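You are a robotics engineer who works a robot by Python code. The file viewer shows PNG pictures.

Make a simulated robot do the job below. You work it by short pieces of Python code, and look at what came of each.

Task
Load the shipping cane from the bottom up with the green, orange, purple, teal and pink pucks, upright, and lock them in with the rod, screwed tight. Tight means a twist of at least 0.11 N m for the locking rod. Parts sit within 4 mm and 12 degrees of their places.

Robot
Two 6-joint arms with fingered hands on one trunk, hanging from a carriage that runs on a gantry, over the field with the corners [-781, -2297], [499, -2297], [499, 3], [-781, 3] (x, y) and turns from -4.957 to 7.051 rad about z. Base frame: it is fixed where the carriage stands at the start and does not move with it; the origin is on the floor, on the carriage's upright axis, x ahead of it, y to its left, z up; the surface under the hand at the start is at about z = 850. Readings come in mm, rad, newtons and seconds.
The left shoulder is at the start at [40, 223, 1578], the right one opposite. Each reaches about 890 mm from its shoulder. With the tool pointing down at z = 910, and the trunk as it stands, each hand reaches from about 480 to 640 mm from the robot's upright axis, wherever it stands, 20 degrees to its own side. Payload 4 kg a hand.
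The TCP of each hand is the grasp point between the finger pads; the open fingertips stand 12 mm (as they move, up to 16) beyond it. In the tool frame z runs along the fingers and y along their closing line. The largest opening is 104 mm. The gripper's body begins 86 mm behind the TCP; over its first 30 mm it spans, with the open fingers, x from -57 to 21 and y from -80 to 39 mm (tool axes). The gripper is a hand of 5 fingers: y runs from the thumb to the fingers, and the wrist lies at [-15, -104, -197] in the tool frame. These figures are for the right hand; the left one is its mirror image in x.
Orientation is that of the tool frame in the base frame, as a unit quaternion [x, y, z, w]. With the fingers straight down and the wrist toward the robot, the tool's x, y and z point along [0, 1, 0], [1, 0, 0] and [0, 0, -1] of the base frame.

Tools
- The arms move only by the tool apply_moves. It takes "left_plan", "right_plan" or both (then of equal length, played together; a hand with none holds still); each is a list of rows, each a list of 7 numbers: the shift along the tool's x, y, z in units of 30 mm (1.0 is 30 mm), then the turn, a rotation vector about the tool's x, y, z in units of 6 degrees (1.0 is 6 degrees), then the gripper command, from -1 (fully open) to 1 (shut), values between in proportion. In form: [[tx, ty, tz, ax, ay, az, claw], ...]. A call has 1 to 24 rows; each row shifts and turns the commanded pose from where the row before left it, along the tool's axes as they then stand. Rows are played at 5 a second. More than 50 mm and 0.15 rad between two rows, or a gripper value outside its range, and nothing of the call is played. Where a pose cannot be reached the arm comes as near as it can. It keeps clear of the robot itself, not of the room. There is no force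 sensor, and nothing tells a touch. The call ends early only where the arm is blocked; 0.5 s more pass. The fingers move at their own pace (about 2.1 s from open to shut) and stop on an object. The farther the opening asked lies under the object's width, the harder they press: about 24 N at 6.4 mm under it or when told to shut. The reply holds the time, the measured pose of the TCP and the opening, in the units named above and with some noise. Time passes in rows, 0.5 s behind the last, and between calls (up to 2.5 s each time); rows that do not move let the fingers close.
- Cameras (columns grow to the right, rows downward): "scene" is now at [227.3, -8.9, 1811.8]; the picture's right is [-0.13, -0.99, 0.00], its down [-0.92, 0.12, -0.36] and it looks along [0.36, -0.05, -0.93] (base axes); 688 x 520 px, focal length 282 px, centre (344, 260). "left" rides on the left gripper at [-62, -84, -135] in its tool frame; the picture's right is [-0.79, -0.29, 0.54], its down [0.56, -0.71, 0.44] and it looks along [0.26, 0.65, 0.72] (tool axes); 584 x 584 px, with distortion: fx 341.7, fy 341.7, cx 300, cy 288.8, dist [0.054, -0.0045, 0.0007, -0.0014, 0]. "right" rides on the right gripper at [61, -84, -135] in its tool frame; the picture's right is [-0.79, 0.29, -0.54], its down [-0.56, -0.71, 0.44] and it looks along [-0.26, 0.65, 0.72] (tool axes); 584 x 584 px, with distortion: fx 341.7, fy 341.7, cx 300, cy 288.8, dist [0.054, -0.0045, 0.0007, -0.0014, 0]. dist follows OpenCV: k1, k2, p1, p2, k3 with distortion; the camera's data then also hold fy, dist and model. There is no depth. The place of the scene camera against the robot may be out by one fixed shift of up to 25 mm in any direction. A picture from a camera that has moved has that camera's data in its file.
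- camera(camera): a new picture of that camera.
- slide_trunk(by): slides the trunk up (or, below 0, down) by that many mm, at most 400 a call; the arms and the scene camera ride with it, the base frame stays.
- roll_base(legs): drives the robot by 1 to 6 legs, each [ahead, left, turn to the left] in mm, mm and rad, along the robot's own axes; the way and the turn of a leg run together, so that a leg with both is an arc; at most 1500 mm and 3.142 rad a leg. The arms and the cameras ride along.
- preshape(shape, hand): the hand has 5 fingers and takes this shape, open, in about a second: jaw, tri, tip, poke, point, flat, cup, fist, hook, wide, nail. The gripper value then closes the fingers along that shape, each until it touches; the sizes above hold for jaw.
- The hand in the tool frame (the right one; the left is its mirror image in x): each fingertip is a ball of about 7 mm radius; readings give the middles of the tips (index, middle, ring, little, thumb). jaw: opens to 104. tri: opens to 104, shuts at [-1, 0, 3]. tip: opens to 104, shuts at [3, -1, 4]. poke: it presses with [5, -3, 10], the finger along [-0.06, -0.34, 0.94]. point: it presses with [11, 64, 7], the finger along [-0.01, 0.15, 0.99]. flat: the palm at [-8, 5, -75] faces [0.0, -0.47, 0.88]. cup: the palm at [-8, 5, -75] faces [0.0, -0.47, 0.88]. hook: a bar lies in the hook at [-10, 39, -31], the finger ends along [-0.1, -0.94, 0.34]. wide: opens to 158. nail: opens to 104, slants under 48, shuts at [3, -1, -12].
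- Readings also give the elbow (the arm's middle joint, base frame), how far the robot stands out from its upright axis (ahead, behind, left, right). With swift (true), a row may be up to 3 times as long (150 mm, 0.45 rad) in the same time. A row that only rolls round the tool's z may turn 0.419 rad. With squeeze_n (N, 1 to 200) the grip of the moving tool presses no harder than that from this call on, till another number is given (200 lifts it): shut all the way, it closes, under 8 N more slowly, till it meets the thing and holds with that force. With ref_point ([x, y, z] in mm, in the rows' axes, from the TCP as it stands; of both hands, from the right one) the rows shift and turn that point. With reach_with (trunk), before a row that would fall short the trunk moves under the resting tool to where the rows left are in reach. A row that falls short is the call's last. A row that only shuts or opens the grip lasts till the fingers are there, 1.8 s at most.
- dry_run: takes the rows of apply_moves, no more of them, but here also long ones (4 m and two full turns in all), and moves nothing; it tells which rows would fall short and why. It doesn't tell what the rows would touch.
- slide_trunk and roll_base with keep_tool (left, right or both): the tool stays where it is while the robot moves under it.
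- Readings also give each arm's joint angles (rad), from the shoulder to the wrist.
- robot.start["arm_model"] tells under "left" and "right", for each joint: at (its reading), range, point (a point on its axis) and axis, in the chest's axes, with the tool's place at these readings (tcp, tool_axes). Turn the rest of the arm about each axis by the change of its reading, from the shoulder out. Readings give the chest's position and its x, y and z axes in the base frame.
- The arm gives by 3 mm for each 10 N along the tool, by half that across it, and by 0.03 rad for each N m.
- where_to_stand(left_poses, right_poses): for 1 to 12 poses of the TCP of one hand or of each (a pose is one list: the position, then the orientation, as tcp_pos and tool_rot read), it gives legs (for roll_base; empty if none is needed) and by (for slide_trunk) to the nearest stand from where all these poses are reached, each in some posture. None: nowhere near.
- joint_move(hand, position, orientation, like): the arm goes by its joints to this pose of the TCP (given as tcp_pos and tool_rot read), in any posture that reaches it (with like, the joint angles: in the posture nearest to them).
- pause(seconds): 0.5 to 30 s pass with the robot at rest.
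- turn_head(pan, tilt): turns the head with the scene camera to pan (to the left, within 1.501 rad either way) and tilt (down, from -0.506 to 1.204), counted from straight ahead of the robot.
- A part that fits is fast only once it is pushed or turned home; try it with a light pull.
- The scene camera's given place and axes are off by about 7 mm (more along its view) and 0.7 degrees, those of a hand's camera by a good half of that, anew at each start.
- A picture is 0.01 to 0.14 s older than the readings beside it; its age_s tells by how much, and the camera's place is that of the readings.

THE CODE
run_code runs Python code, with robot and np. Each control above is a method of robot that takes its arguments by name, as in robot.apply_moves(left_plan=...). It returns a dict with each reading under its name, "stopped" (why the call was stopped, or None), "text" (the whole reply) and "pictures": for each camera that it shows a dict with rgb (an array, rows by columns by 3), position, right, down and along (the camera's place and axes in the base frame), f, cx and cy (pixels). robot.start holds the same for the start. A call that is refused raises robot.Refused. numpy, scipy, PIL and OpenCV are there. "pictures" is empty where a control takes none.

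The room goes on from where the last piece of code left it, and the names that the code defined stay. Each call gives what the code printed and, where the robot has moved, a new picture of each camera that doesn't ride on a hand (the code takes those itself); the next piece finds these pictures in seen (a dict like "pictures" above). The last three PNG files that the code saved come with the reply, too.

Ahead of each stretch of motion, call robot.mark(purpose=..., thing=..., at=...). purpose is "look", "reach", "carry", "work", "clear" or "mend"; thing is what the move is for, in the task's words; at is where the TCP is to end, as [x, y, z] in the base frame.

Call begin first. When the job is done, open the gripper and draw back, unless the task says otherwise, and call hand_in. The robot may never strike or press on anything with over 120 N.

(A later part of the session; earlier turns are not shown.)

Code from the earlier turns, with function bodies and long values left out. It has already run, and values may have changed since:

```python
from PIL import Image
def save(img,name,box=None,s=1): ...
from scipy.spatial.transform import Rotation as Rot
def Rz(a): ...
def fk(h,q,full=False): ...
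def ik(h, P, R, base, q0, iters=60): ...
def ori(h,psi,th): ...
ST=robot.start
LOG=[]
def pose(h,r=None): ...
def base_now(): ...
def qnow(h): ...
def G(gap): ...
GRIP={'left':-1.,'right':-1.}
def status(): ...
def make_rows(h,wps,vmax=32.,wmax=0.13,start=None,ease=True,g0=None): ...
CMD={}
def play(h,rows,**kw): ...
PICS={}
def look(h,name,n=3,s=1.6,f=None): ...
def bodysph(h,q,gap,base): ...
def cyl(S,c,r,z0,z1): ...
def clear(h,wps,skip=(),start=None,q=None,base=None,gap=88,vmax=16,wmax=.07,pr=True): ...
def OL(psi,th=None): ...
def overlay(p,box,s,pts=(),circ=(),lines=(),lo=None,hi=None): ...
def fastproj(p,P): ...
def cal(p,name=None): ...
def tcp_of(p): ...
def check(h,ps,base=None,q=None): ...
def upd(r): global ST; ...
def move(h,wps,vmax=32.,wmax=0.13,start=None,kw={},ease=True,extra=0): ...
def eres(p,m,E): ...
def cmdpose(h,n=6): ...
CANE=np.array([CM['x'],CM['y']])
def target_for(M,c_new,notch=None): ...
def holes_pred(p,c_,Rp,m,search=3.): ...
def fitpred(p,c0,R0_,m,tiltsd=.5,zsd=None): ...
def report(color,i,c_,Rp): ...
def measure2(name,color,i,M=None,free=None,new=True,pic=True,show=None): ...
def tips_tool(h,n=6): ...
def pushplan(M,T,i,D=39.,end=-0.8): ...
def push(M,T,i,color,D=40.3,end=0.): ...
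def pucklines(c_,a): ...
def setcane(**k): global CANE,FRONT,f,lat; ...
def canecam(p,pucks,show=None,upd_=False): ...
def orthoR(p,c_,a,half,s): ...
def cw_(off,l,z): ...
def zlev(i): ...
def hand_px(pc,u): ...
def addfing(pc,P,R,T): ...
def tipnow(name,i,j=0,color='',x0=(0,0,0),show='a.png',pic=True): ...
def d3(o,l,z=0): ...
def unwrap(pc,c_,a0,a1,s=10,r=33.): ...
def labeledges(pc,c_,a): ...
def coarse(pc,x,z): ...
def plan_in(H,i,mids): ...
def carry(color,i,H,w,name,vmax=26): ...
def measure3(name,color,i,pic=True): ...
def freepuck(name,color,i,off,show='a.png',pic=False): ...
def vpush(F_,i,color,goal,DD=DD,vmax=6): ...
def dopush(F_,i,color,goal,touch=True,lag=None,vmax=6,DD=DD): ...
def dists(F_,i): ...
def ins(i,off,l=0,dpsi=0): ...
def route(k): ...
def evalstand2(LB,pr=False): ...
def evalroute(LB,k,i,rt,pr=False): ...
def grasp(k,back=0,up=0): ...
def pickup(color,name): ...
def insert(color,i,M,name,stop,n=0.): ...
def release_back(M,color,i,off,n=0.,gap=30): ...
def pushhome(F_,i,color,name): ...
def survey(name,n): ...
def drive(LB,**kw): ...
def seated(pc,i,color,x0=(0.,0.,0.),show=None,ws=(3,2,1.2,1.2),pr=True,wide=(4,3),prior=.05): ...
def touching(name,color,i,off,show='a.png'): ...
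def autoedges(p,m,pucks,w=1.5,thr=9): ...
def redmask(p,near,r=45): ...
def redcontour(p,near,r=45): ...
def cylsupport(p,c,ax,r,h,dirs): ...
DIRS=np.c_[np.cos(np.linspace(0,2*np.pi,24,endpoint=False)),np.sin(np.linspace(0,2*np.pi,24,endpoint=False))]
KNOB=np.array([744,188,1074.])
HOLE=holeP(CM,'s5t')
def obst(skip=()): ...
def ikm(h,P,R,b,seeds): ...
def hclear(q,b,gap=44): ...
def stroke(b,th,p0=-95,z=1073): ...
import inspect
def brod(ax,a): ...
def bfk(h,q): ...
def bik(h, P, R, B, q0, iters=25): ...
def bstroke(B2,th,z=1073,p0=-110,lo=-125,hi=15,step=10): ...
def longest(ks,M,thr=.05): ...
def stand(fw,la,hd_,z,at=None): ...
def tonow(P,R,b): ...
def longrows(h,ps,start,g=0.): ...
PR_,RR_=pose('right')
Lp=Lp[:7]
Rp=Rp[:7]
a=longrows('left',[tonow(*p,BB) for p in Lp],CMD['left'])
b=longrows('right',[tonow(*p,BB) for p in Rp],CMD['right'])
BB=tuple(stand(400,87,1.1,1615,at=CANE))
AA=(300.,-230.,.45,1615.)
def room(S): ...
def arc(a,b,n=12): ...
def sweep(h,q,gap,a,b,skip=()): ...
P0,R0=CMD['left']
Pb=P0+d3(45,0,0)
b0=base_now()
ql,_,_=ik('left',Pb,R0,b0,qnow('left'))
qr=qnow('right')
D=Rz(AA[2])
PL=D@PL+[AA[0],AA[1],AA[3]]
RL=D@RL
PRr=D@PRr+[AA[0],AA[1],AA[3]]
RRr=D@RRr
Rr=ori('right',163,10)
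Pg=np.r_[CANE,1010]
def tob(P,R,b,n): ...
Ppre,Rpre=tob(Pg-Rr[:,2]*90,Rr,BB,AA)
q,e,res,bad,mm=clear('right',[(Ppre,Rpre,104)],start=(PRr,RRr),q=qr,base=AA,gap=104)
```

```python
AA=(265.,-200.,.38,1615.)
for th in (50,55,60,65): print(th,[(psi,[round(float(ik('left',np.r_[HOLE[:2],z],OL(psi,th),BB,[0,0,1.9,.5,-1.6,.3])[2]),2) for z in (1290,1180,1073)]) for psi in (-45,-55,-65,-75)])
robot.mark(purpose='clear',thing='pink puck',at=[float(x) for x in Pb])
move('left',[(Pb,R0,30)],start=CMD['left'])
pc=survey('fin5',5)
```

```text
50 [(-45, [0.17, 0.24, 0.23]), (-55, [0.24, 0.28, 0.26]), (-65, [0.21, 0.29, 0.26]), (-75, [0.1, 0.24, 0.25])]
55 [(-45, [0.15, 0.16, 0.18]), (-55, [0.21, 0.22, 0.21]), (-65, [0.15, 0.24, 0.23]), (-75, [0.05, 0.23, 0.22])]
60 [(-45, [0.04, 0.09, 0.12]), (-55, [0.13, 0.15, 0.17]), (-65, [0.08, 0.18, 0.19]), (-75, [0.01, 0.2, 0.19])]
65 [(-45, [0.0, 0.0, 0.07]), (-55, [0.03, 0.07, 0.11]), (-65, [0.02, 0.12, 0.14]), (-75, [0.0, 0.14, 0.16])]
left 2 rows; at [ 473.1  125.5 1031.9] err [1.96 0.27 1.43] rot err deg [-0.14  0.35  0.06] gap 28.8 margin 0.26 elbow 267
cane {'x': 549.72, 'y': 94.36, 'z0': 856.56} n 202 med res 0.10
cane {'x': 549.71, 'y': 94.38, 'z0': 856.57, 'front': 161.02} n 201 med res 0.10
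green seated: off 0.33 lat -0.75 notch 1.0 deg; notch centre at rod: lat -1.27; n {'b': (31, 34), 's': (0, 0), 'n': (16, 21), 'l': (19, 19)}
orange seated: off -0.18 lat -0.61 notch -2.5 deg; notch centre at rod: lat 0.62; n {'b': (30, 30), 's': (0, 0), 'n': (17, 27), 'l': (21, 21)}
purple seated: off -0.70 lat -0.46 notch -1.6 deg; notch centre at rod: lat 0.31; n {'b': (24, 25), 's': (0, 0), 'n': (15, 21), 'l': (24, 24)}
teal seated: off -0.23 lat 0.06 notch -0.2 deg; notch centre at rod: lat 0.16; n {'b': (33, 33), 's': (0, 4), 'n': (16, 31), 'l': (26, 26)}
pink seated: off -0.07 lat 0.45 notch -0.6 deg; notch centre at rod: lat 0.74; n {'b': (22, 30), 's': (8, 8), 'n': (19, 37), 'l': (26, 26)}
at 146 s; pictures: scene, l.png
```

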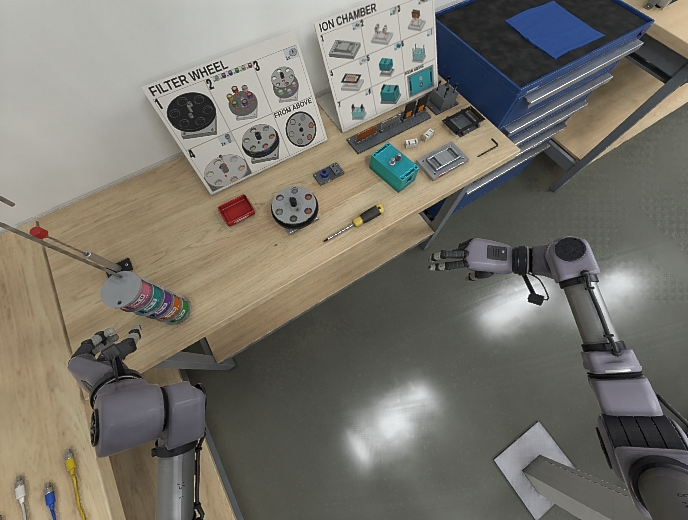

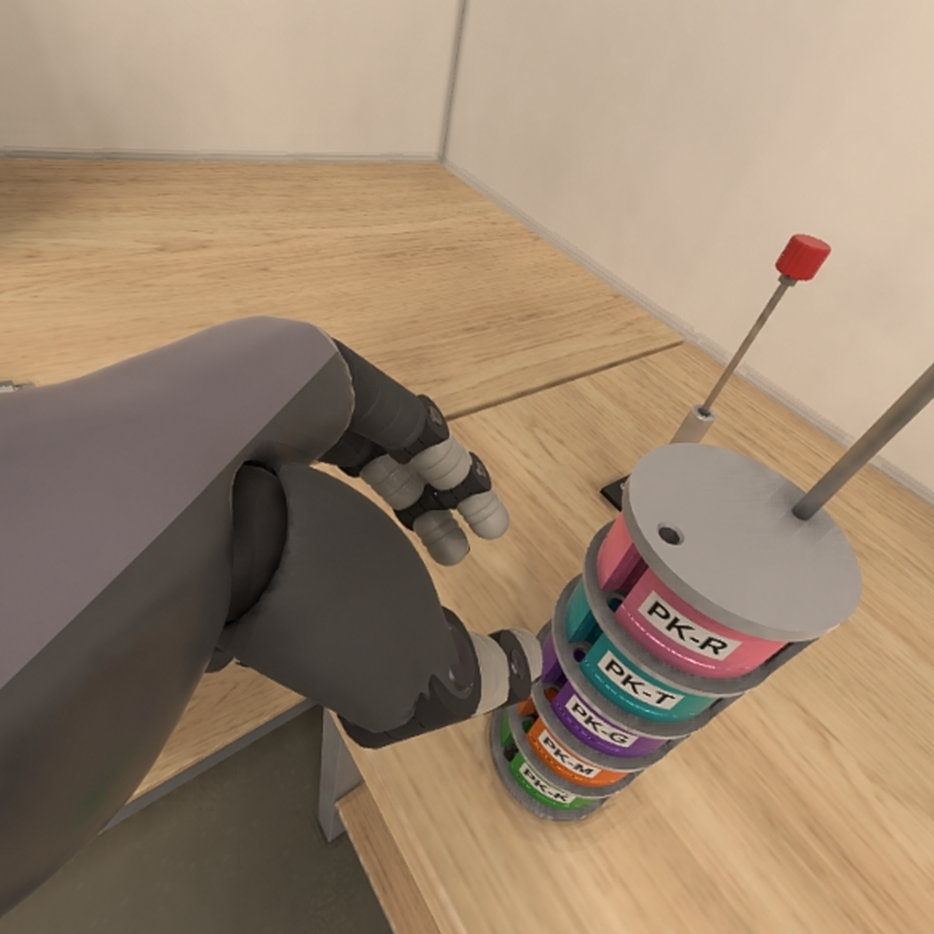

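```python
robot.mark(purpose='reach',thing='locking rod',at=[744.,188.,1074.])
z0=base_now()[3];upd(robot.slide_trunk(by=float(1615-z0)));dz=base_now()[3]-z0
for h in CMD: CMD[h]=(CMD[h][0]+[0,0,dz],CMD[h][1])
sweep('left',qnow('left'),30,base_now(),AA);sweep('right',qnow('right'),100,base_now(),AA)
drive(AA);status()
for h in CMD: print(h,CMD[h][0],cmdpose(h))
p=look('left','rA0',3)
```

```text
left {'handle': 94, 'hook': 97} poster/wall [499 558] ymax -85 xmax 265
right {} poster/wall [ 95 200] ymax -85 xmax 265
base [ 251.8  -204.3     0.35 1612.6 ]
left [ 460.   304.6 1256.7] z [0.659, 0.305, -0.688] yhead 115.2 gap 28.8 q [-0.42  0.12  2.25 -0.7  -1.25  2.05]
right [ 781.5 -338.  1147.1] z [-0.003, 0.418, -0.908] yhead 90.2 gap 100.8 q [ 0.07  0.64  1.57  1.68 -1.3  -1.34]
base [ 251.8  -204.3     0.35 1612.6 ] t 152.2
right [ 779.91 -338.03 1144.79] (array([ 781.17, -337.35, 1147.17]), array([0.11, 0.18, 0.3 ]))
left [ 457.46  301.34 1253.47] (array([ 460.53,  304.79, 1257.74]), array([0.13, 0.24, 0.14]))
at 152 s; pictures: scene, l.png
```

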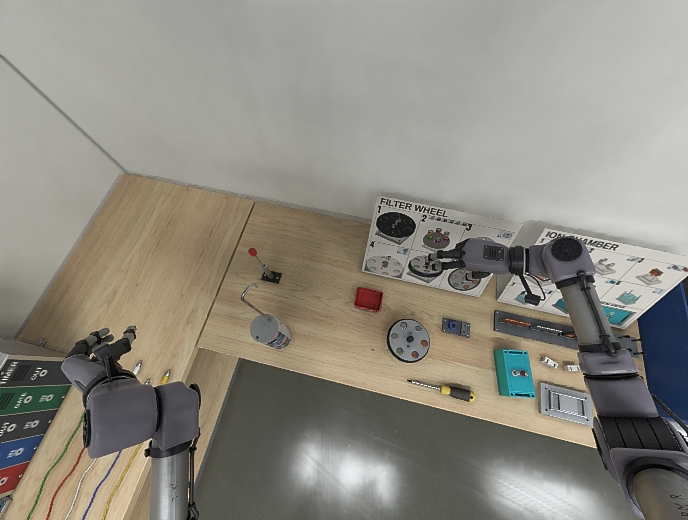

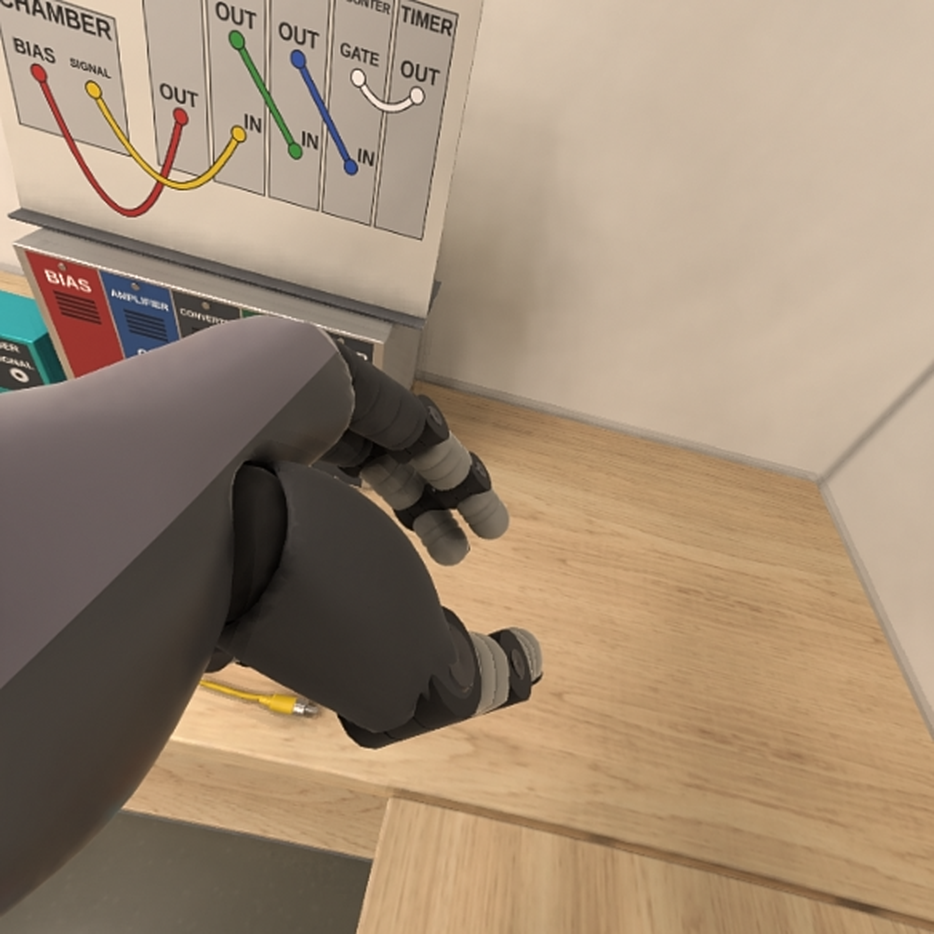

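```python
def resync(h,n=8):
    # orientation and position of the commanded pose from readings and dry runs
    CMD[h]=(CMD[h][0],pose(h)[1]);CMD[h]=(cmdpose(h,n)[0],CMD[h][1])
for h in CMD: resync(h)
def moveb(wl,wr,vmax=32.,wmax=.13,kw={}):
    a,pa=make_rows('left',wl,vmax,wmax,CMD['left']);b,pb=make_rows('right',wr,vmax,wmax,CMD['right'])
    k=1.
    while len(a)<len(b)-1: k*=.95;a,pa=make_rows('left',wl,vmax*k,wmax*k,CMD['left'])
    k=1.
    while len(b)<len(a)-1: k*=.95;b,pb=make_rows('right',wr,vmax*k,wmax*k,CMD['right'])
    ca_,cb_=check('left',pa),check('right',pb);print(len(a),len(b),ca_,cb_)
    while len(a)<len(b): a.append([0,0,0,0,0,0,a[-1][6]])
    while len(b)<len(a): b.append([0,0,0,0,0,0,b[-1][6]])
    assert len(a)<=24
    t=robot.dry_run(left_plan=a,right_plan=b)['text']
    if 'every row is in reach' not in t: print(t);raise RuntimeError('dry')
    upd(robot.apply_moves(left_plan=a,right_plan=b,**kw));GRIP['left']=a[-1][6];GRIP['right']=b[-1][6];CMD['left']=pa[-1];CMD['right']=pb[-1]
    for h in ('left','right'):
        P,R=pose(h);print(h,P,'err',P-CMD[h][0],'rot err',np.degrees(Rot.from_matrix(R@CMD[h][1].T).as_rotvec()),'gap',ST[h+'_finger_gap'])
KT=np.array([1.2,-.5,3.7]);RK=OL(-85,55);PK=KNOB-RK@KT
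Ppre,Rpre=tob(Pg-Rr[:,2]*90,Rr,BB,base_now())
wl=[(PK-RK[:,2]*110+[-15,10,0],OL(-72,54),42),(PK-RK[:,2]*38,RK,46)];wr=[(Ppre,Rpre,104)]
clear('left',wl,start=CMD['left'],gap=30);clear('right',wr,start=CMD['right'],gap=104)
rows,ps=make_rows('left',wl,32,.13,CMD['left']);print(len(rows),check('left',ps));q=qnow('left')
for P,R in ps: q=ik('left',P,R,base_now(),q)[0];print(np.round(q,2))
```

```text
n 31 bad 0 margin 0.27 q [ 0.52  0.19  1.05  0.94 -1.16 -0.32] {'rod': (27.6, 30, 20)}
n 24 bad 0 margin 0.18 q [ 0.16 -0.01  0.88  1.69 -1.08 -0.63] {}
17 ([], np.float64(0.27), np.float64(0.18), array([ 0.52,  0.19,  1.05,  0.94, -1.16, -0.32]), 277)
[-0.39  0.14  2.24 -0.65 -1.23  2.  ]
[-0.34  0.16  2.21 -0.56 -1.17  1.89]
[-0.3   0.19  2.18 -0.46 -1.12  1.78]
[-0.25  0.22  2.15 -0.35 -1.08  1.66]
[-0.2   0.25  2.11 -0.22 -1.03  1.54]
[-0.15  0.28  2.06 -0.09 -0.99  1.4 ]
[-0.1   0.3   2.01  0.05 -0.97  1.25]
[-0.04  0.32  1.95  0.2  -0.95  1.09]
[ 0.02  0.33  1.88  0.35 -0.95  0.92]
[ 0.08  0.34  1.81  0.49 -0.96  0.74]
[ 0.15  0.34  1.72  0.63 -0.99  0.56]
[ 0.23  0.34  1.62  0.75 -1.03  0.38]
[ 0.31  0.33  1.5   0.84 -1.09  0.2 ]
[ 0.4   0.31  1.36  0.91 -1.15  0.03]
[ 0.45  0.27  1.25  0.93 -1.16 -0.1 ]
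[ 0.49  0.22  1.12  0.94 -1.16 -0.24]
[ 0.52  0.19  1.05  0.94 -1.16 -0.32]
at 152 s; pictures: scene
```

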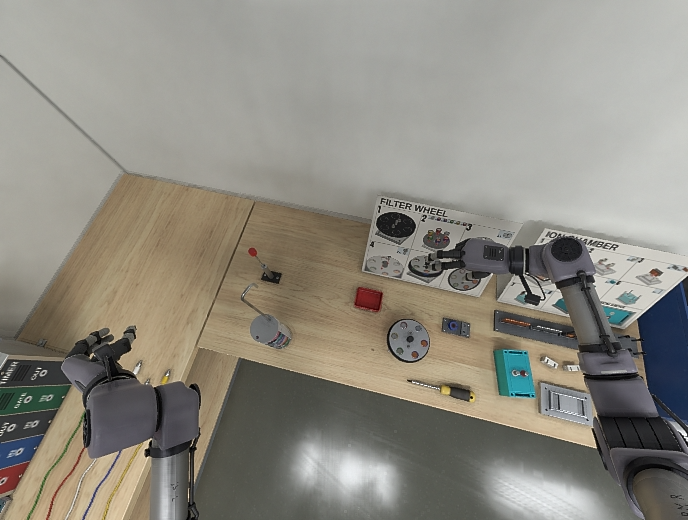

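```python
moveb(wl,wr)
p=look('left','rA1',5);p=look('right','rA1r',5)
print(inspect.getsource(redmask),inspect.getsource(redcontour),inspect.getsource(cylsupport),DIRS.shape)
```

```text
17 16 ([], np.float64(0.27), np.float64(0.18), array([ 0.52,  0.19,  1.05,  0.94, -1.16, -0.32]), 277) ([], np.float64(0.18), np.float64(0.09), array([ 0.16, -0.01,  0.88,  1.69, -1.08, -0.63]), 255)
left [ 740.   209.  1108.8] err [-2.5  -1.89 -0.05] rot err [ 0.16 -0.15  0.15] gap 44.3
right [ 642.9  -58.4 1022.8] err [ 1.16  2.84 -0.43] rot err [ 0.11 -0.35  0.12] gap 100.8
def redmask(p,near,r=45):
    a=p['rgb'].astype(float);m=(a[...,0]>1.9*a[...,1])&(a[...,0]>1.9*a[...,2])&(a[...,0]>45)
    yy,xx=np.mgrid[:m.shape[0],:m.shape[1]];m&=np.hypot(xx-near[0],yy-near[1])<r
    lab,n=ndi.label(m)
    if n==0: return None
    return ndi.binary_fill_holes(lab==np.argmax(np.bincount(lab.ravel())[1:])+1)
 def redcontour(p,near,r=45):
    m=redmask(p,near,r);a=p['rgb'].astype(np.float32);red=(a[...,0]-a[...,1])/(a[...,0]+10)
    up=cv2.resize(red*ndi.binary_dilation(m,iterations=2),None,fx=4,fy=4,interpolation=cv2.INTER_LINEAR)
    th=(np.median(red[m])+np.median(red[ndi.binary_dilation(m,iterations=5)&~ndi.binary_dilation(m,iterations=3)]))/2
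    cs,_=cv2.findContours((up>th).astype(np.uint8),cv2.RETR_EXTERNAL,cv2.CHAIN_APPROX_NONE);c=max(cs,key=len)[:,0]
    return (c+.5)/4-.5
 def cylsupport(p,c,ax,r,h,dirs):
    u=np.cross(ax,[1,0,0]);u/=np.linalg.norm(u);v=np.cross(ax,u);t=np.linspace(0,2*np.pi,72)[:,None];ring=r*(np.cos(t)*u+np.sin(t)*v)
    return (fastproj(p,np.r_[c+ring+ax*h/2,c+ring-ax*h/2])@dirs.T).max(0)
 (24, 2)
at 156 s; pictures: scene, l.png, r.png
```

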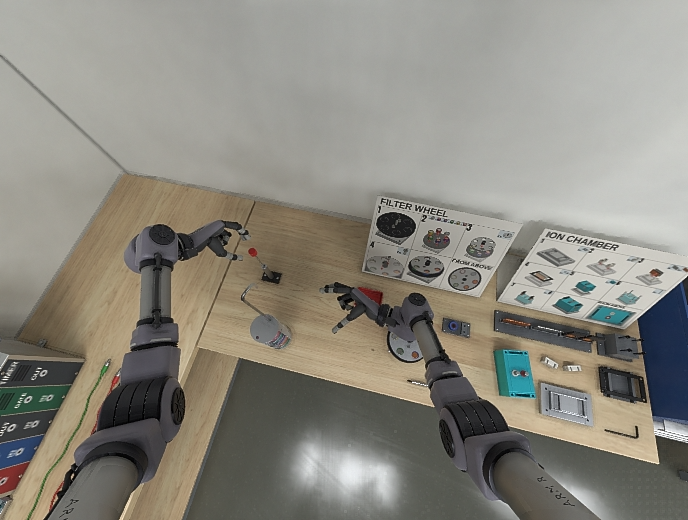

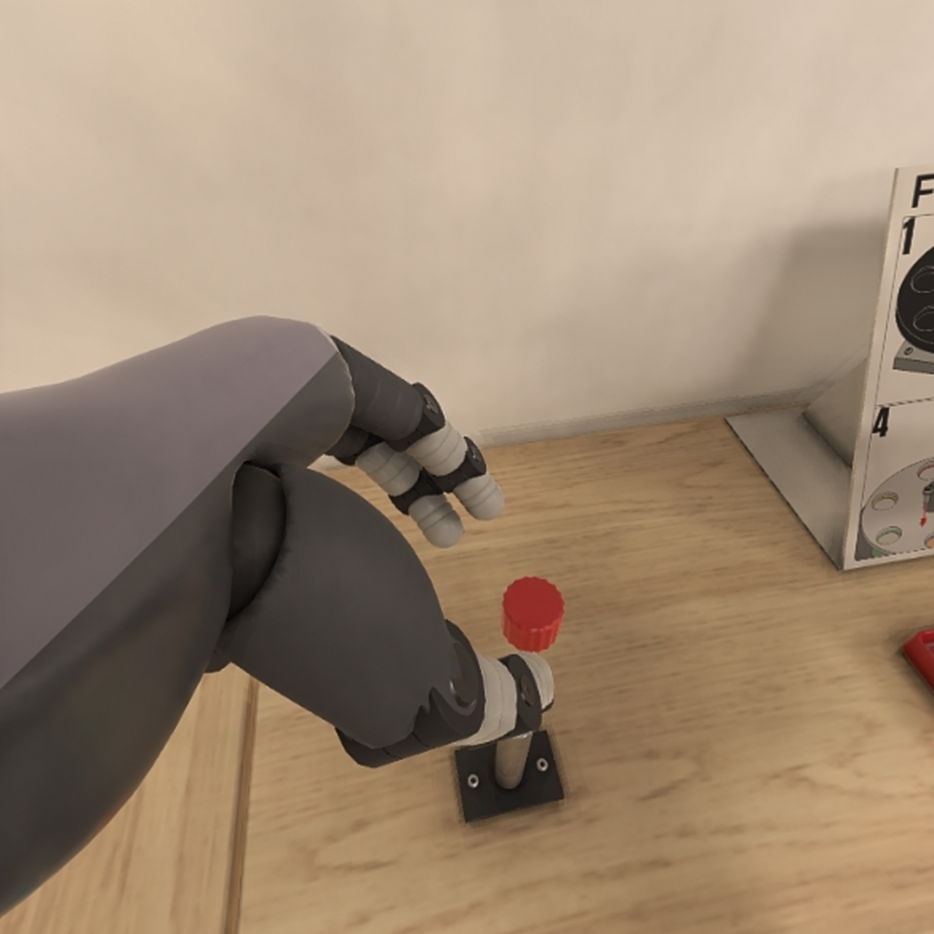

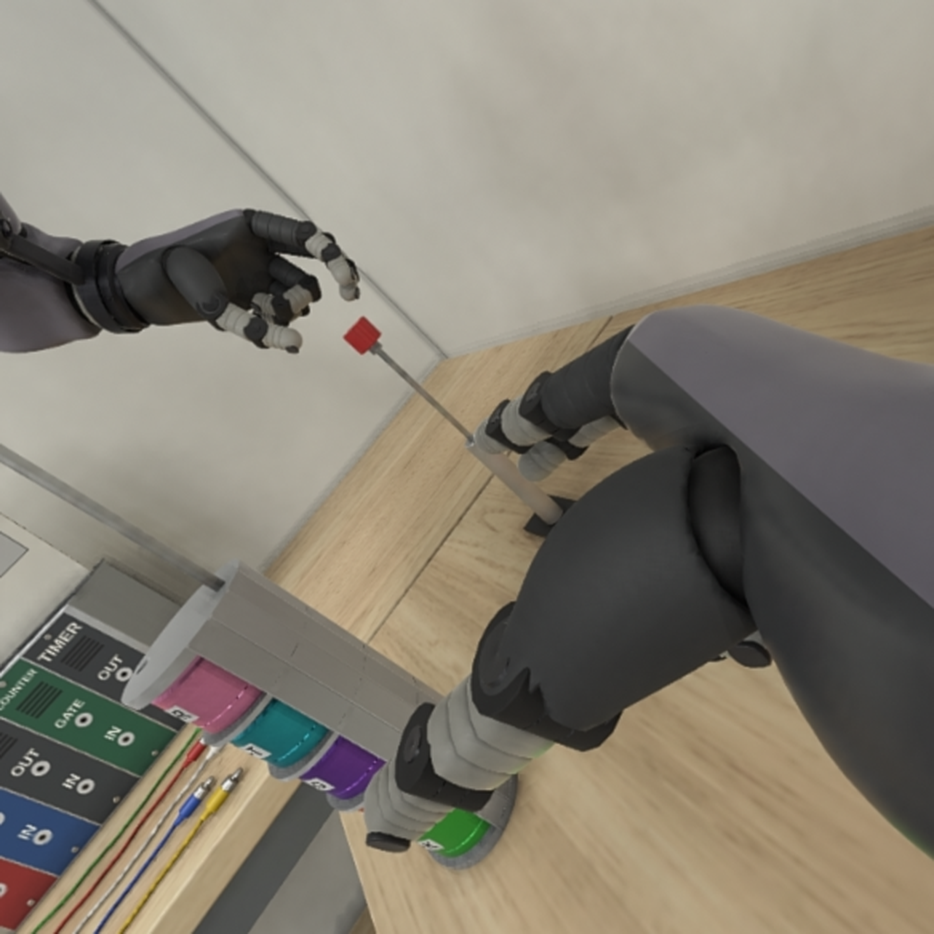

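```python
from scipy.optimize import least_squares
pl=cal(PICS['rA1']);pr=cal(PICS['rA1r'])
cl=redcontour(pl,(333,384));cr=redcontour(pr,(227,210),25)
sl=(cl@DIRS.T).max(0);sr=(cr@DIRS.T).max(0);Z=np.array([0,0,1.])
def rs(x): return np.r_[cylsupport(pl,x[:3],Z,x[3],x[4],DIRS)-sl,cylsupport(pr,x[:3],Z,x[3],x[4],DIRS)-sr]
s=least_squares(rs,[*KNOB,10.4,17]);print(np.round(s.x,2),np.round(s.fun,1))
def rs2(x): return np.r_[cylsupport(pl,x[:3],Z,x[3],x[4],DIRS)-sl,cylsupport(pr,x[:3]+x[5]*pr['right'],Z,x[3],x[4],DIRS)-sr]
def rs1(x,p,s_,r,h): return cylsupport(p,x,Z,r,h,DIRS)-s_
for p_,s_ in ((pl,sl),(pr,sr)):
    t=least_squares(rs1,KNOB,args=(p_,s_,s.x[3],s.x[4]));print(np.round(t.x,2),np.abs(t.fun).max())
P,R=tcp_of(PICS['rA1']);print('TCP',P,'knob in tool',R.T@(s.x[:3]-P),'want',KT+[0,0,38])
F=np.array(ST['left_fingertips']);W=P+F@R.T
print(F,np.round(fastproj(pr,W[[0,1,4]])*1.6),np.round(fastproj(pl,W[[0,1,4]])*1.6))
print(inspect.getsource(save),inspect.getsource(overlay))
```

```text
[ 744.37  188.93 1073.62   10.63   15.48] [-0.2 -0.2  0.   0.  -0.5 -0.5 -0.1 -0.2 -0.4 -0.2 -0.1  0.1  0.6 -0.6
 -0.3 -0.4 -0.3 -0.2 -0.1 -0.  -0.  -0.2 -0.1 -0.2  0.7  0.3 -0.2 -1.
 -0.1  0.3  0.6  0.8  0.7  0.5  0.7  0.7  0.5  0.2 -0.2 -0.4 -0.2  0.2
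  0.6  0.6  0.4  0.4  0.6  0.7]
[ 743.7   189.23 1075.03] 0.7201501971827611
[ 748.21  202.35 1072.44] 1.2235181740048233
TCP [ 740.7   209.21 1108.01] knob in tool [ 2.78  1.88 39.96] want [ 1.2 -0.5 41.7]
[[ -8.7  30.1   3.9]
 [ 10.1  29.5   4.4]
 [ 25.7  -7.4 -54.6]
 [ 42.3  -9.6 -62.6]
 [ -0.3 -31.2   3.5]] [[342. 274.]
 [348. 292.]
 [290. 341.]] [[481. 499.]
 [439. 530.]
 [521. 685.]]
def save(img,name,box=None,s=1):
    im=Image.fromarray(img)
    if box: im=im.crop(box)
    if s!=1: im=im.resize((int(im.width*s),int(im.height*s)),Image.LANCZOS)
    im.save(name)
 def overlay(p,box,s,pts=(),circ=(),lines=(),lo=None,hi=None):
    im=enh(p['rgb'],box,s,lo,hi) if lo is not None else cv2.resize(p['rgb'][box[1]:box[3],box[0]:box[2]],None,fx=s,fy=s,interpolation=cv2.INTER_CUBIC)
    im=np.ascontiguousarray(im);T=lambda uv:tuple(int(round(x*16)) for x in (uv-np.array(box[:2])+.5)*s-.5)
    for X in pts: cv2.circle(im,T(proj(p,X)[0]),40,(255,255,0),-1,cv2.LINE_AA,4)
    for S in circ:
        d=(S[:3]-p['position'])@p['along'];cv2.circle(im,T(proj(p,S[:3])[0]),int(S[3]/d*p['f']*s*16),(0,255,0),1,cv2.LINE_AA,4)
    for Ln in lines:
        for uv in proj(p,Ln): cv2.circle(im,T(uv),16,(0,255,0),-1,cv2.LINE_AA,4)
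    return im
at 156 s; pictures: none, as the robot has not moved
```

```python
KNOB=np.array([744.1,189.0,1073.9]);KR,KH=10.6,15.7
PK=KNOB-RK@KT
move('left',[(PK+[.6,.5,0],RK,36)],start=CMD['left'],vmax=20)
def knobfit(name,near=None,K0=None,vis=None):
    p=cal(PICS[name]);K0=KNOB if K0 is None else K0
    c=redcontour(p,fastproj(p,K0[None])[0],45 if p['cam']=='left' else 30);return p,c
p=look('left','rA2',5,None);p=look('right','rA2r',5,None)
pl=cal(PICS['rA2']);pr=cal(PICS['rA2r']);P,R=tcp_of(PICS['rA2']);F=np.array(ST['left_fingertips']);W=P+F@R.T
print('knob in tool',R.T@(KNOB-P),F)
def knoblines(K,ax=Z):
    u=np.cross(ax,[1,0,0]);u/=np.linalg.norm(u);v=np.cross(ax,u);t=np.linspace(0,2*np.pi,36)[:,None];ring=KR*(np.cos(t)*u+np.sin(t)*v)
    return [K+ring+ax*KH/2,K+ring-ax*KH/2]
circ=[np.r_[w,7] for w in W[[0,1,4]]]
Image.fromarray(overlay(pl,(250,300,390,460),6,circ=circ,lines=knoblines(KNOB))).save('l.png')
Image.fromarray(overlay(pr,(170,150,290,270),7,circ=circ,lines=knoblines(KNOB))).save('r.png')
```

```text
left 3 rows; at [ 744.6  189.1 1075.5] err [-0.5  -1.58 -2.12] rot err deg [ 0.16 -0.15  0.15] gap 32.1 margin 0.34 elbow 362
knob in tool [ 1.72 -2.5   3.06] [[ -7.9  20.9   2.7]
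 [  9.8  22.2   4.1]
 [ 26.8  -7.2 -55.8]
 [ 42.1 -10.1 -62.7]
 [ -0.5 -18.5   1.4]]
at 157 s; pictures: scene, l.png, r.png
```

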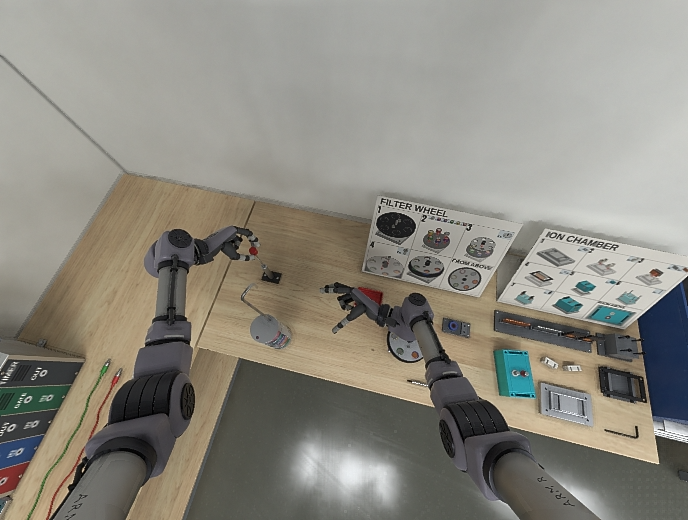

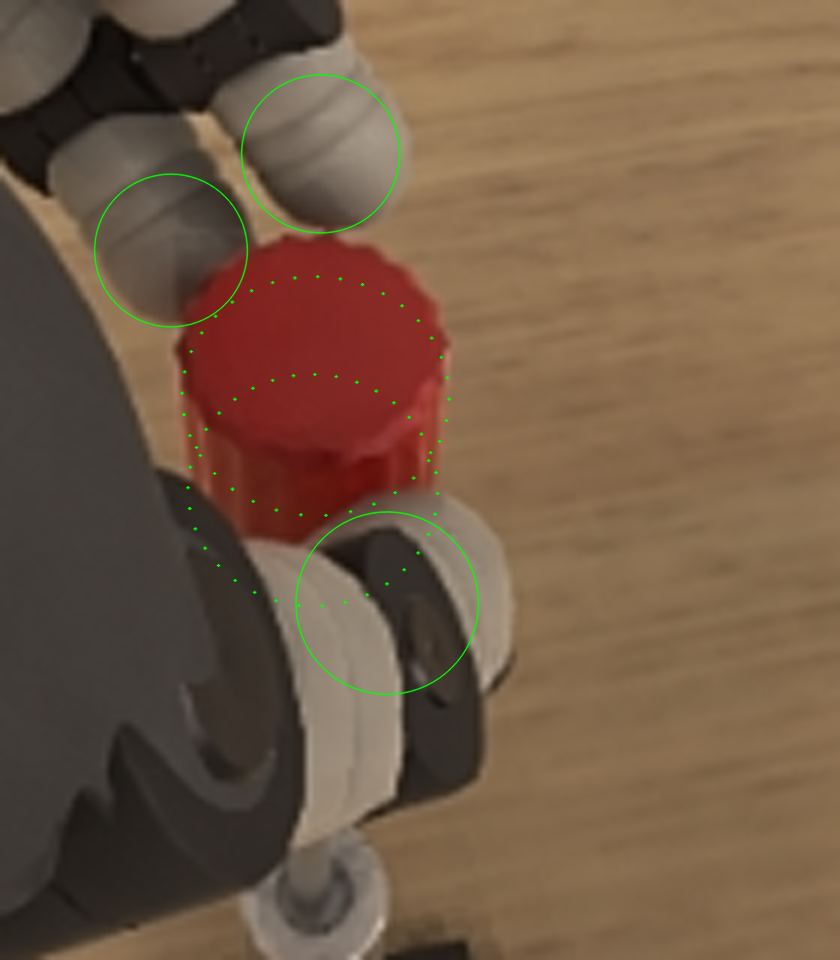

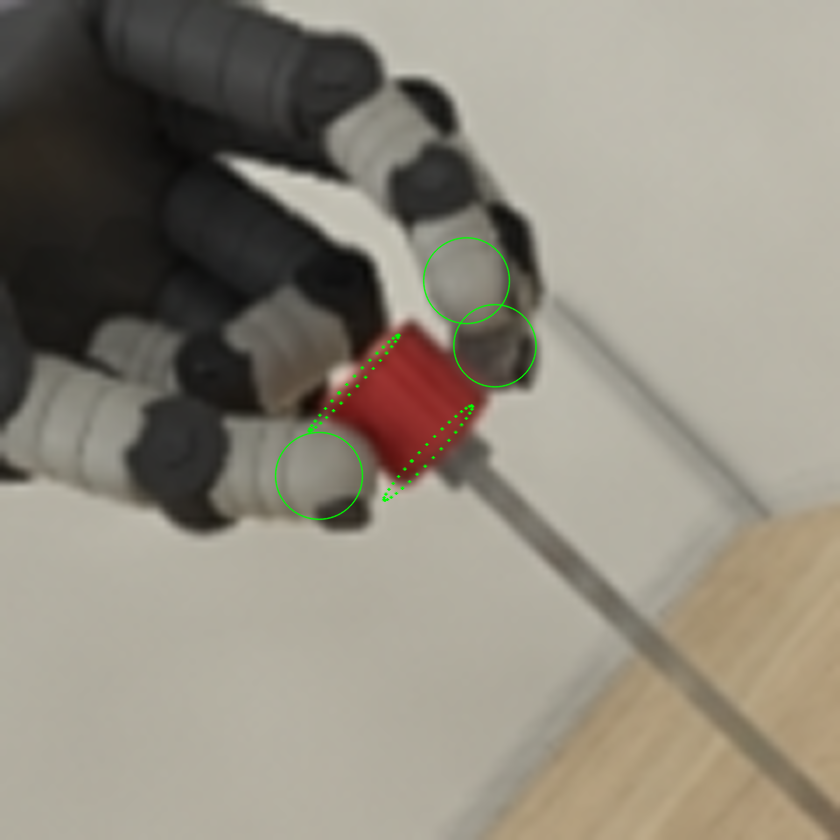

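```python
r=robot.camera(camera='left');print(r['text'][:900]);print(GRIP,G(36))
for r in LOG[-60:]:
    if 'left_fingertips' in r: F=np.array(r['left_fingertips']);print(r['time'],r['left_finger_gap'],F[[0,1,4]].tolist())
```

```text
taken
{'left': 0.3076923076923077, 'right': -1.0} 0.3076923076923077
50.1 54.9 [[-8.6, 36.7, 3.7], [9.9, 36.7, 3.5], [0.1, -37.1, 2.3]]
51.6 77.2 [[-10.2, 44.7, 3.9], [9.5, 45.2, 4.0], [0.0, -46.6, 2.8]]
53.3 32.8 [[-6.9, 22.0, 4.6], [10.0, 21.6, 3.5], [0.2, -24.8, 3.1]]
55.0 22.7 [[-7.1, 18.8, 4.6], [10.2, 18.8, 4.3], [-0.3, -20.5, 2.8]]
56.2 45.8 [[-8.8, 31.1, 4.0], [10.2, 32.6, 4.4], [-0.4, -32.7, 3.1]]
57.7 47.3 [[-8.0, 31.5, 4.0], [10.2, 32.6, 4.4], [-0.2, -33.0, 3.0]]
58.7 47.3 [[-8.0, 31.5, 4.0], [10.2, 32.6, 4.4], [-0.2, -33.0, 3.0]]
59.6 47.1 [[-8.4, 30.3, 3.5], [10.2, 32.6, 4.4], [-0.2, -33.0, 3.0]]
60.7 50.2 [[-9.3, 32.8, 4.5], [10.2, 32.6, 4.4], [-0.2, -33.0, 3.0]]
62.2 70.7 [[-9.0, 41.6, 3.8], [10.1, 42.2, 4.0], [0.3, -41.9, 3.0]]
64.7 88.8 [[-10.0, 50.7, 3.5], [10.0, 50.9, 4.5], [-0.1, -52.1, 3.2]]
65.9 81.9 [[-10.5, 47.4, 3.6], [9.8, 46.7, 3.5], [0.0, -45.3, 4.0]]
67.2 58.6 [[-8.4, 35.9, 4.2], [9.4, 37.1, 3.9], [1.4, -39.0, 3.8]]
70.8 56.0 [[-8.6, 34.9, 3.3], [11.0, 35.6, 4.4], [0.4, -39.4, 3.2]]
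71.7 56.0 [[-8.6, 34.9, 3.3], [11.0, 35.6, 4.4], [0.4, -39.4, 3.2]]
73.2 56.1 [[-8.8, 35.7, 4.3], [11.0, 35.6, 4.4], [-1.5, -39.1, 2.5]]
74.9 78.3 [[-10.6, 44.5, 4.7], [10.4, 45.2, 4.1], [-0.8, -46.1, 3.6]]
77.0 40.2 [[-7.9, 29.0, 3.4], [10.6, 21.4, 3.6], [-0.3, -27.7, 2.6]]
78.4 31.0 [[-6.7, 22.4, 4.1], [10.6, 21.4, 3.6], [0.5, -22.9, 2.7]]
79.9 31.0 [[-6.7, 22.4, 4.1], [10.6, 21.4, 3.6], [0.5, -22.9, 2.7]]
80.6 31.1 [[-8.7, 23.1, 3.6], [10.6, 21.4, 3.6], [0.5, -22.9, 2.7]]
84.5 89.3 [[-9.4, 51.0, 3.4], [10.1, 50.3, 4.5], [-0.2, -51.9, 3.4]]
85.7 74.6 [[-8.7, 40.0, 4.9], [10.1, 39.9, 4.0], [0.4, -39.0, 3.6]]
87.2 61.0 [[-8.3, 34.9, 3.6], [10.3, 35.7, 4.1], [0.4, -39.0, 3.6]]
91.5 56.2 [[-8.3, 34.9, 3.6], [10.1, 34.8, 4.9], [0.6, -38.5, 3.5]]
92.6 56.2 [[-8.3, 34.9, 3.6], [10.1, 34.8, 4.9], [0.6, -38.5, 3.5]]
94.2 56.2 [[-8.3, 34.9, 3.6], [10.1, 34.8, 4.9], [0.6, -38.5, 3.5]]
95.7 79.9 [[-9.7, 46.0, 3.8], [10.0, 45.7, 4.8], [0.1, -48.5, 2.9]]
98.5 29.8 [[-7.2, 21.9, 3.6], [10.4, 21.7, 3.8], [0.4, -22.7, 3.3]]
100.0 29.9 [[-8.3, 22.6, 4.4], [10.4, 21.7, 3.8], [0.1, -22.5, 3.2]]
101.0 30.0 [[-8.3, 22.6, 4.4], [10.4, 21.7, 3.8], [1.1, -23.0, 3.2]]
102.3 54.3 [[-9.4, 34.8, 4.5], [10.6, 36.0, 4.4], [0.1, -36.4, 2.5]]
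103.1 60.5 [[-8.9, 35.7, 3.8], [10.3, 36.9, 4.3], [0.1, -37.9, 2.9]]
107.3 89.0 [[-9.3, 50.8, 3.7], [10.0, 50.3, 4.8], [-0.9, -52.6, 3.1]]
108.5 72.2 [[-8.9, 39.7, 5.1], [9.7, 40.3, 3.9], [0.1, -36.2, 3.8]]
110.0 55.3 [[-8.8, 37.1, 3.5], [9.4, 38.4, 4.5], [-0.1, -36.4, 3.3]]
114.3 55.2 [[-8.8, 37.1, 3.5], [9.4, 38.4, 4.5], [0.9, -35.6, 3.2]]
115.6 54.9 [[-8.8, 37.1, 3.5], [9.4, 38.4, 4.5], [0.9, -35.6, 3.2]]
116.7 54.9 [[-8.8, 37.1, 3.5], [9.4, 38.4, 4.5], [0.9, -35.6, 3.2]]
117.5 54.9 [[-8.8, 37.1, 3.5], [9.4, 38.4, 4.5], [0.9, -35.6, 3.2]]
119.1 54.9 [[-8.8, 37.1, 3.5], [9.4, 38.4, 4.5], [0.9, -35.6, 3.2]]
120.8 78.8 [[-10.6, 46.7, 3.8], [10.0, 46.9, 3.7], [0.2, -47.6, 2.6]]
123.7 30.8 [[-7.5, 21.2, 2.9], [10.3, 21.1, 3.1], [0.2, -22.5, 2.2]]
125.0 29.8 [[-6.8, 21.8, 4.0], [9.7, 22.3, 3.9], [-0.3, -22.9, 2.9]]
125.8 29.6 [[-6.8, 21.8, 4.0], [9.7, 22.3, 3.9], [-0.3, -22.9, 2.9]]
129.5 88.2 [[-9.3, 51.3, 3.7], [9.8, 52.1, 4.2], [0.3, -52.2, 3.2]]
130.6 75.0 [[-10.0, 44.5, 4.4], [10.3, 43.9, 3.8], [-0.7, -44.3, 3.1]]
132.1 55.0 [[-9.5, 37.9, 4.6], [10.0, 38.0, 4.4], [-0.6, -36.9, 3.0]]
136.2 54.5 [[-9.5, 36.7, 4.3], [10.4, 36.7, 3.3], [1.4, -36.8, 3.5]]
137.2 54.5 [[-9.5, 36.7, 4.3], [10.4, 36.7, 3.3], [0.3, -36.3, 3.4]]
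138.8 54.5 [[-9.5, 36.7, 4.3], [10.4, 36.7, 3.3], [0.3, -36.3, 3.4]]
140.5 78.9 [[-10.1, 45.2, 4.0], [10.0, 45.9, 3.7], [1.2, -47.7, 3.1]]
143.5 29.5 [[-5.8, 21.1, 4.1], [10.0, 21.5, 3.5], [-0.2, -21.9, 3.0]]
145.0 28.8 [[-5.8, 21.1, 4.1], [10.0, 21.5, 3.5], [0.1, -23.4, 3.4]]
145.6 28.8 [[-5.8, 21.1, 4.1], [10.0, 21.5, 3.5], [0.1, -23.4, 3.4]]
146.5 28.8 [[-5.8, 21.1, 4.1], [10.0, 21.5, 3.5], [0.1, -23.4, 3.4]]
149.7 28.8 [[-5.8, 21.1, 4.1], [10.0, 21.5, 3.5], [0.1, -23.4, 3.4]]
152.2 28.8 [[-5.8, 21.1, 4.1], [10.0, 21.5, 3.5], [0.1, -23.4, 3.4]]
156.1 44.3 [[-8.7, 30.1, 3.9], [10.1, 29.5, 4.4], [-0.3, -31.2, 3.5]]
157.2 32.1 [[-7.9, 20.9, 2.7], [9.8, 22.2, 4.1], [-0.5, -18.5, 1.4]]
at 157 s; pictures: none, as the robot has not moved
```

```python
play('left',[[0,0,0,0,0,0,1.]],squeeze_n=10);print(ST['left_finger_gap'],ST['left_fingertips'],ST['time'])
p=look('left','rA3',5,None);p=look('right','rA3r',5,None)
pl=cal(PICS['rA3']);pr=cal(PICS['rA3r']);P,R=tcp_of(PICS['rA3']);F=np.array(ST['left_fingertips']);W=P+F@R.T
print(P,'knob in tool',R.T@(KNOB-P),W[[0,1,4]]-KNOB)
circ=[np.r_[w,7] for w in W[[0,1,4]]]
Image.fromarray(overlay(pl,(250,300,390,500),5,circ=circ,lines=knoblines(KNOB))).save('l.png')
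Image.fromarray(overlay(pr,(170,150,330,310),6,circ=circ,lines=knoblines(KNOB))).save('r.png')
```

```text
16.8 [[-6.9, 12.6, 3.8], [9.9, 15.9, 3.7], [25.4, -7.2, -55.3], [42.1, -9.9, -61.1], [0.6, -20.7, 2.7]] 158.5
[ 746.37  189.95 1077.54] knob in tool [ 1.47 -2.35  3.4 ] [[ 15.52  -5.72   4.47]
 [ 17.57   8.37  -5.03]
 [-18.25  -1.96   1.05]]
at 158 s; pictures: scene, l.png, r.png
```

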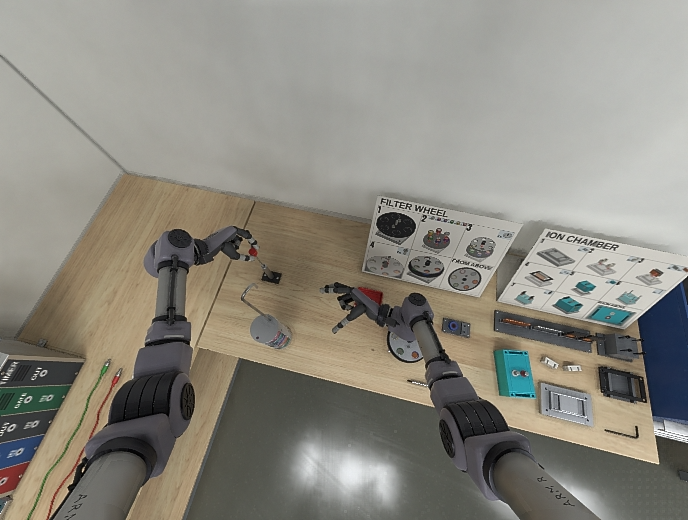

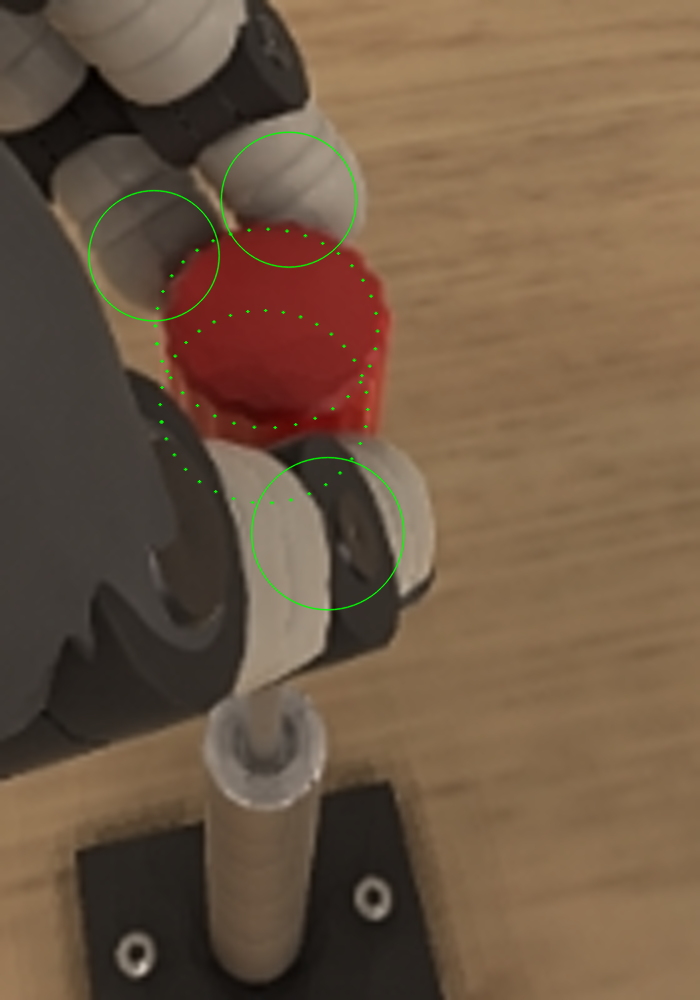

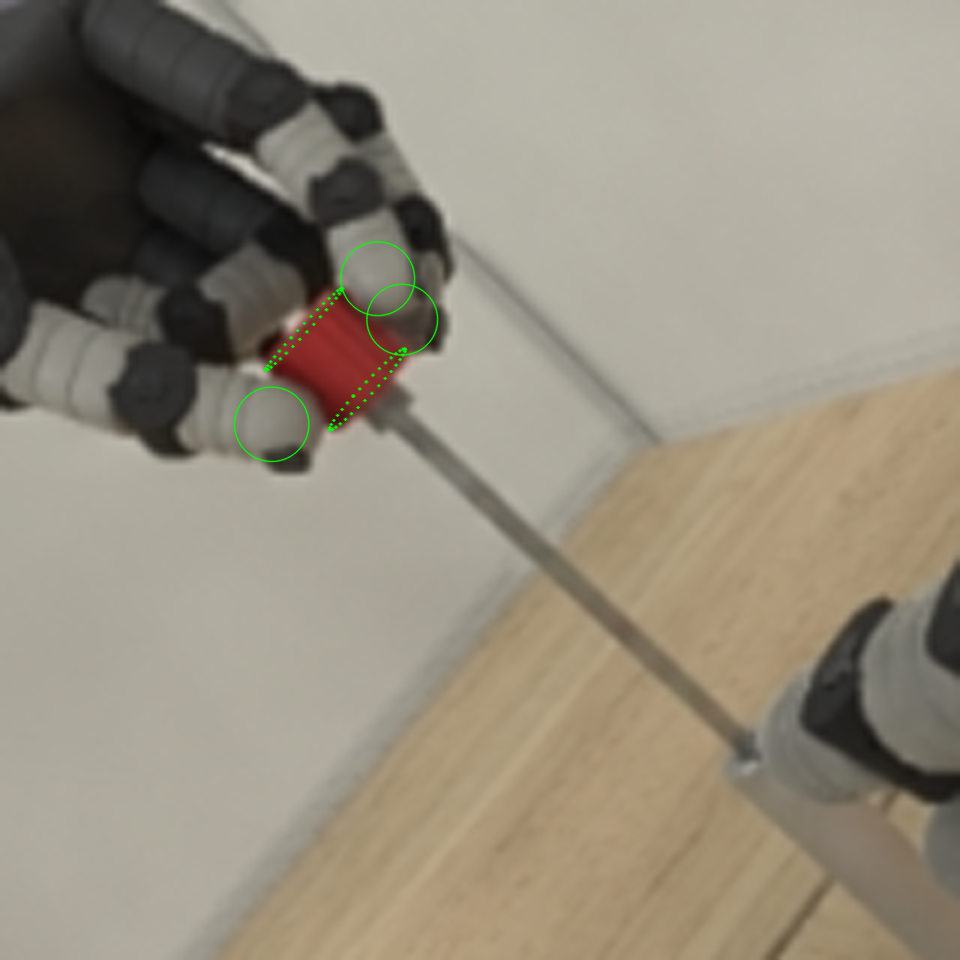

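```python
P0,R0=CMD['left'];tgt=P0+[0,0,140]
robot.mark(purpose='carry',thing='locking rod',at=[float(HOLE[0]),float(HOLE[1]),1075.])
move('left',[(tgt,R0)],start=CMD['left'],vmax=20);print(ST['left_fingertips'])
p=look('left','rA4',5);p=look('right','rA4r',5)
```

```text
left 8 rows; at [ 747.   190.2 1218. ] err [ 1.9  -0.48  0.38] rot err deg [ 0.24 -0.07  0.13] gap 15.6 margin 0.34 elbow 355
[[-6.9, 12.6, 3.8], [10.8, 14.1, 2.7], [27.3, -4.5, -65.1], [43.0, -7.6, -71.2], [-0.3, -16.2, 2.9]]
at 161 s; pictures: scene, l.png, r.png
```

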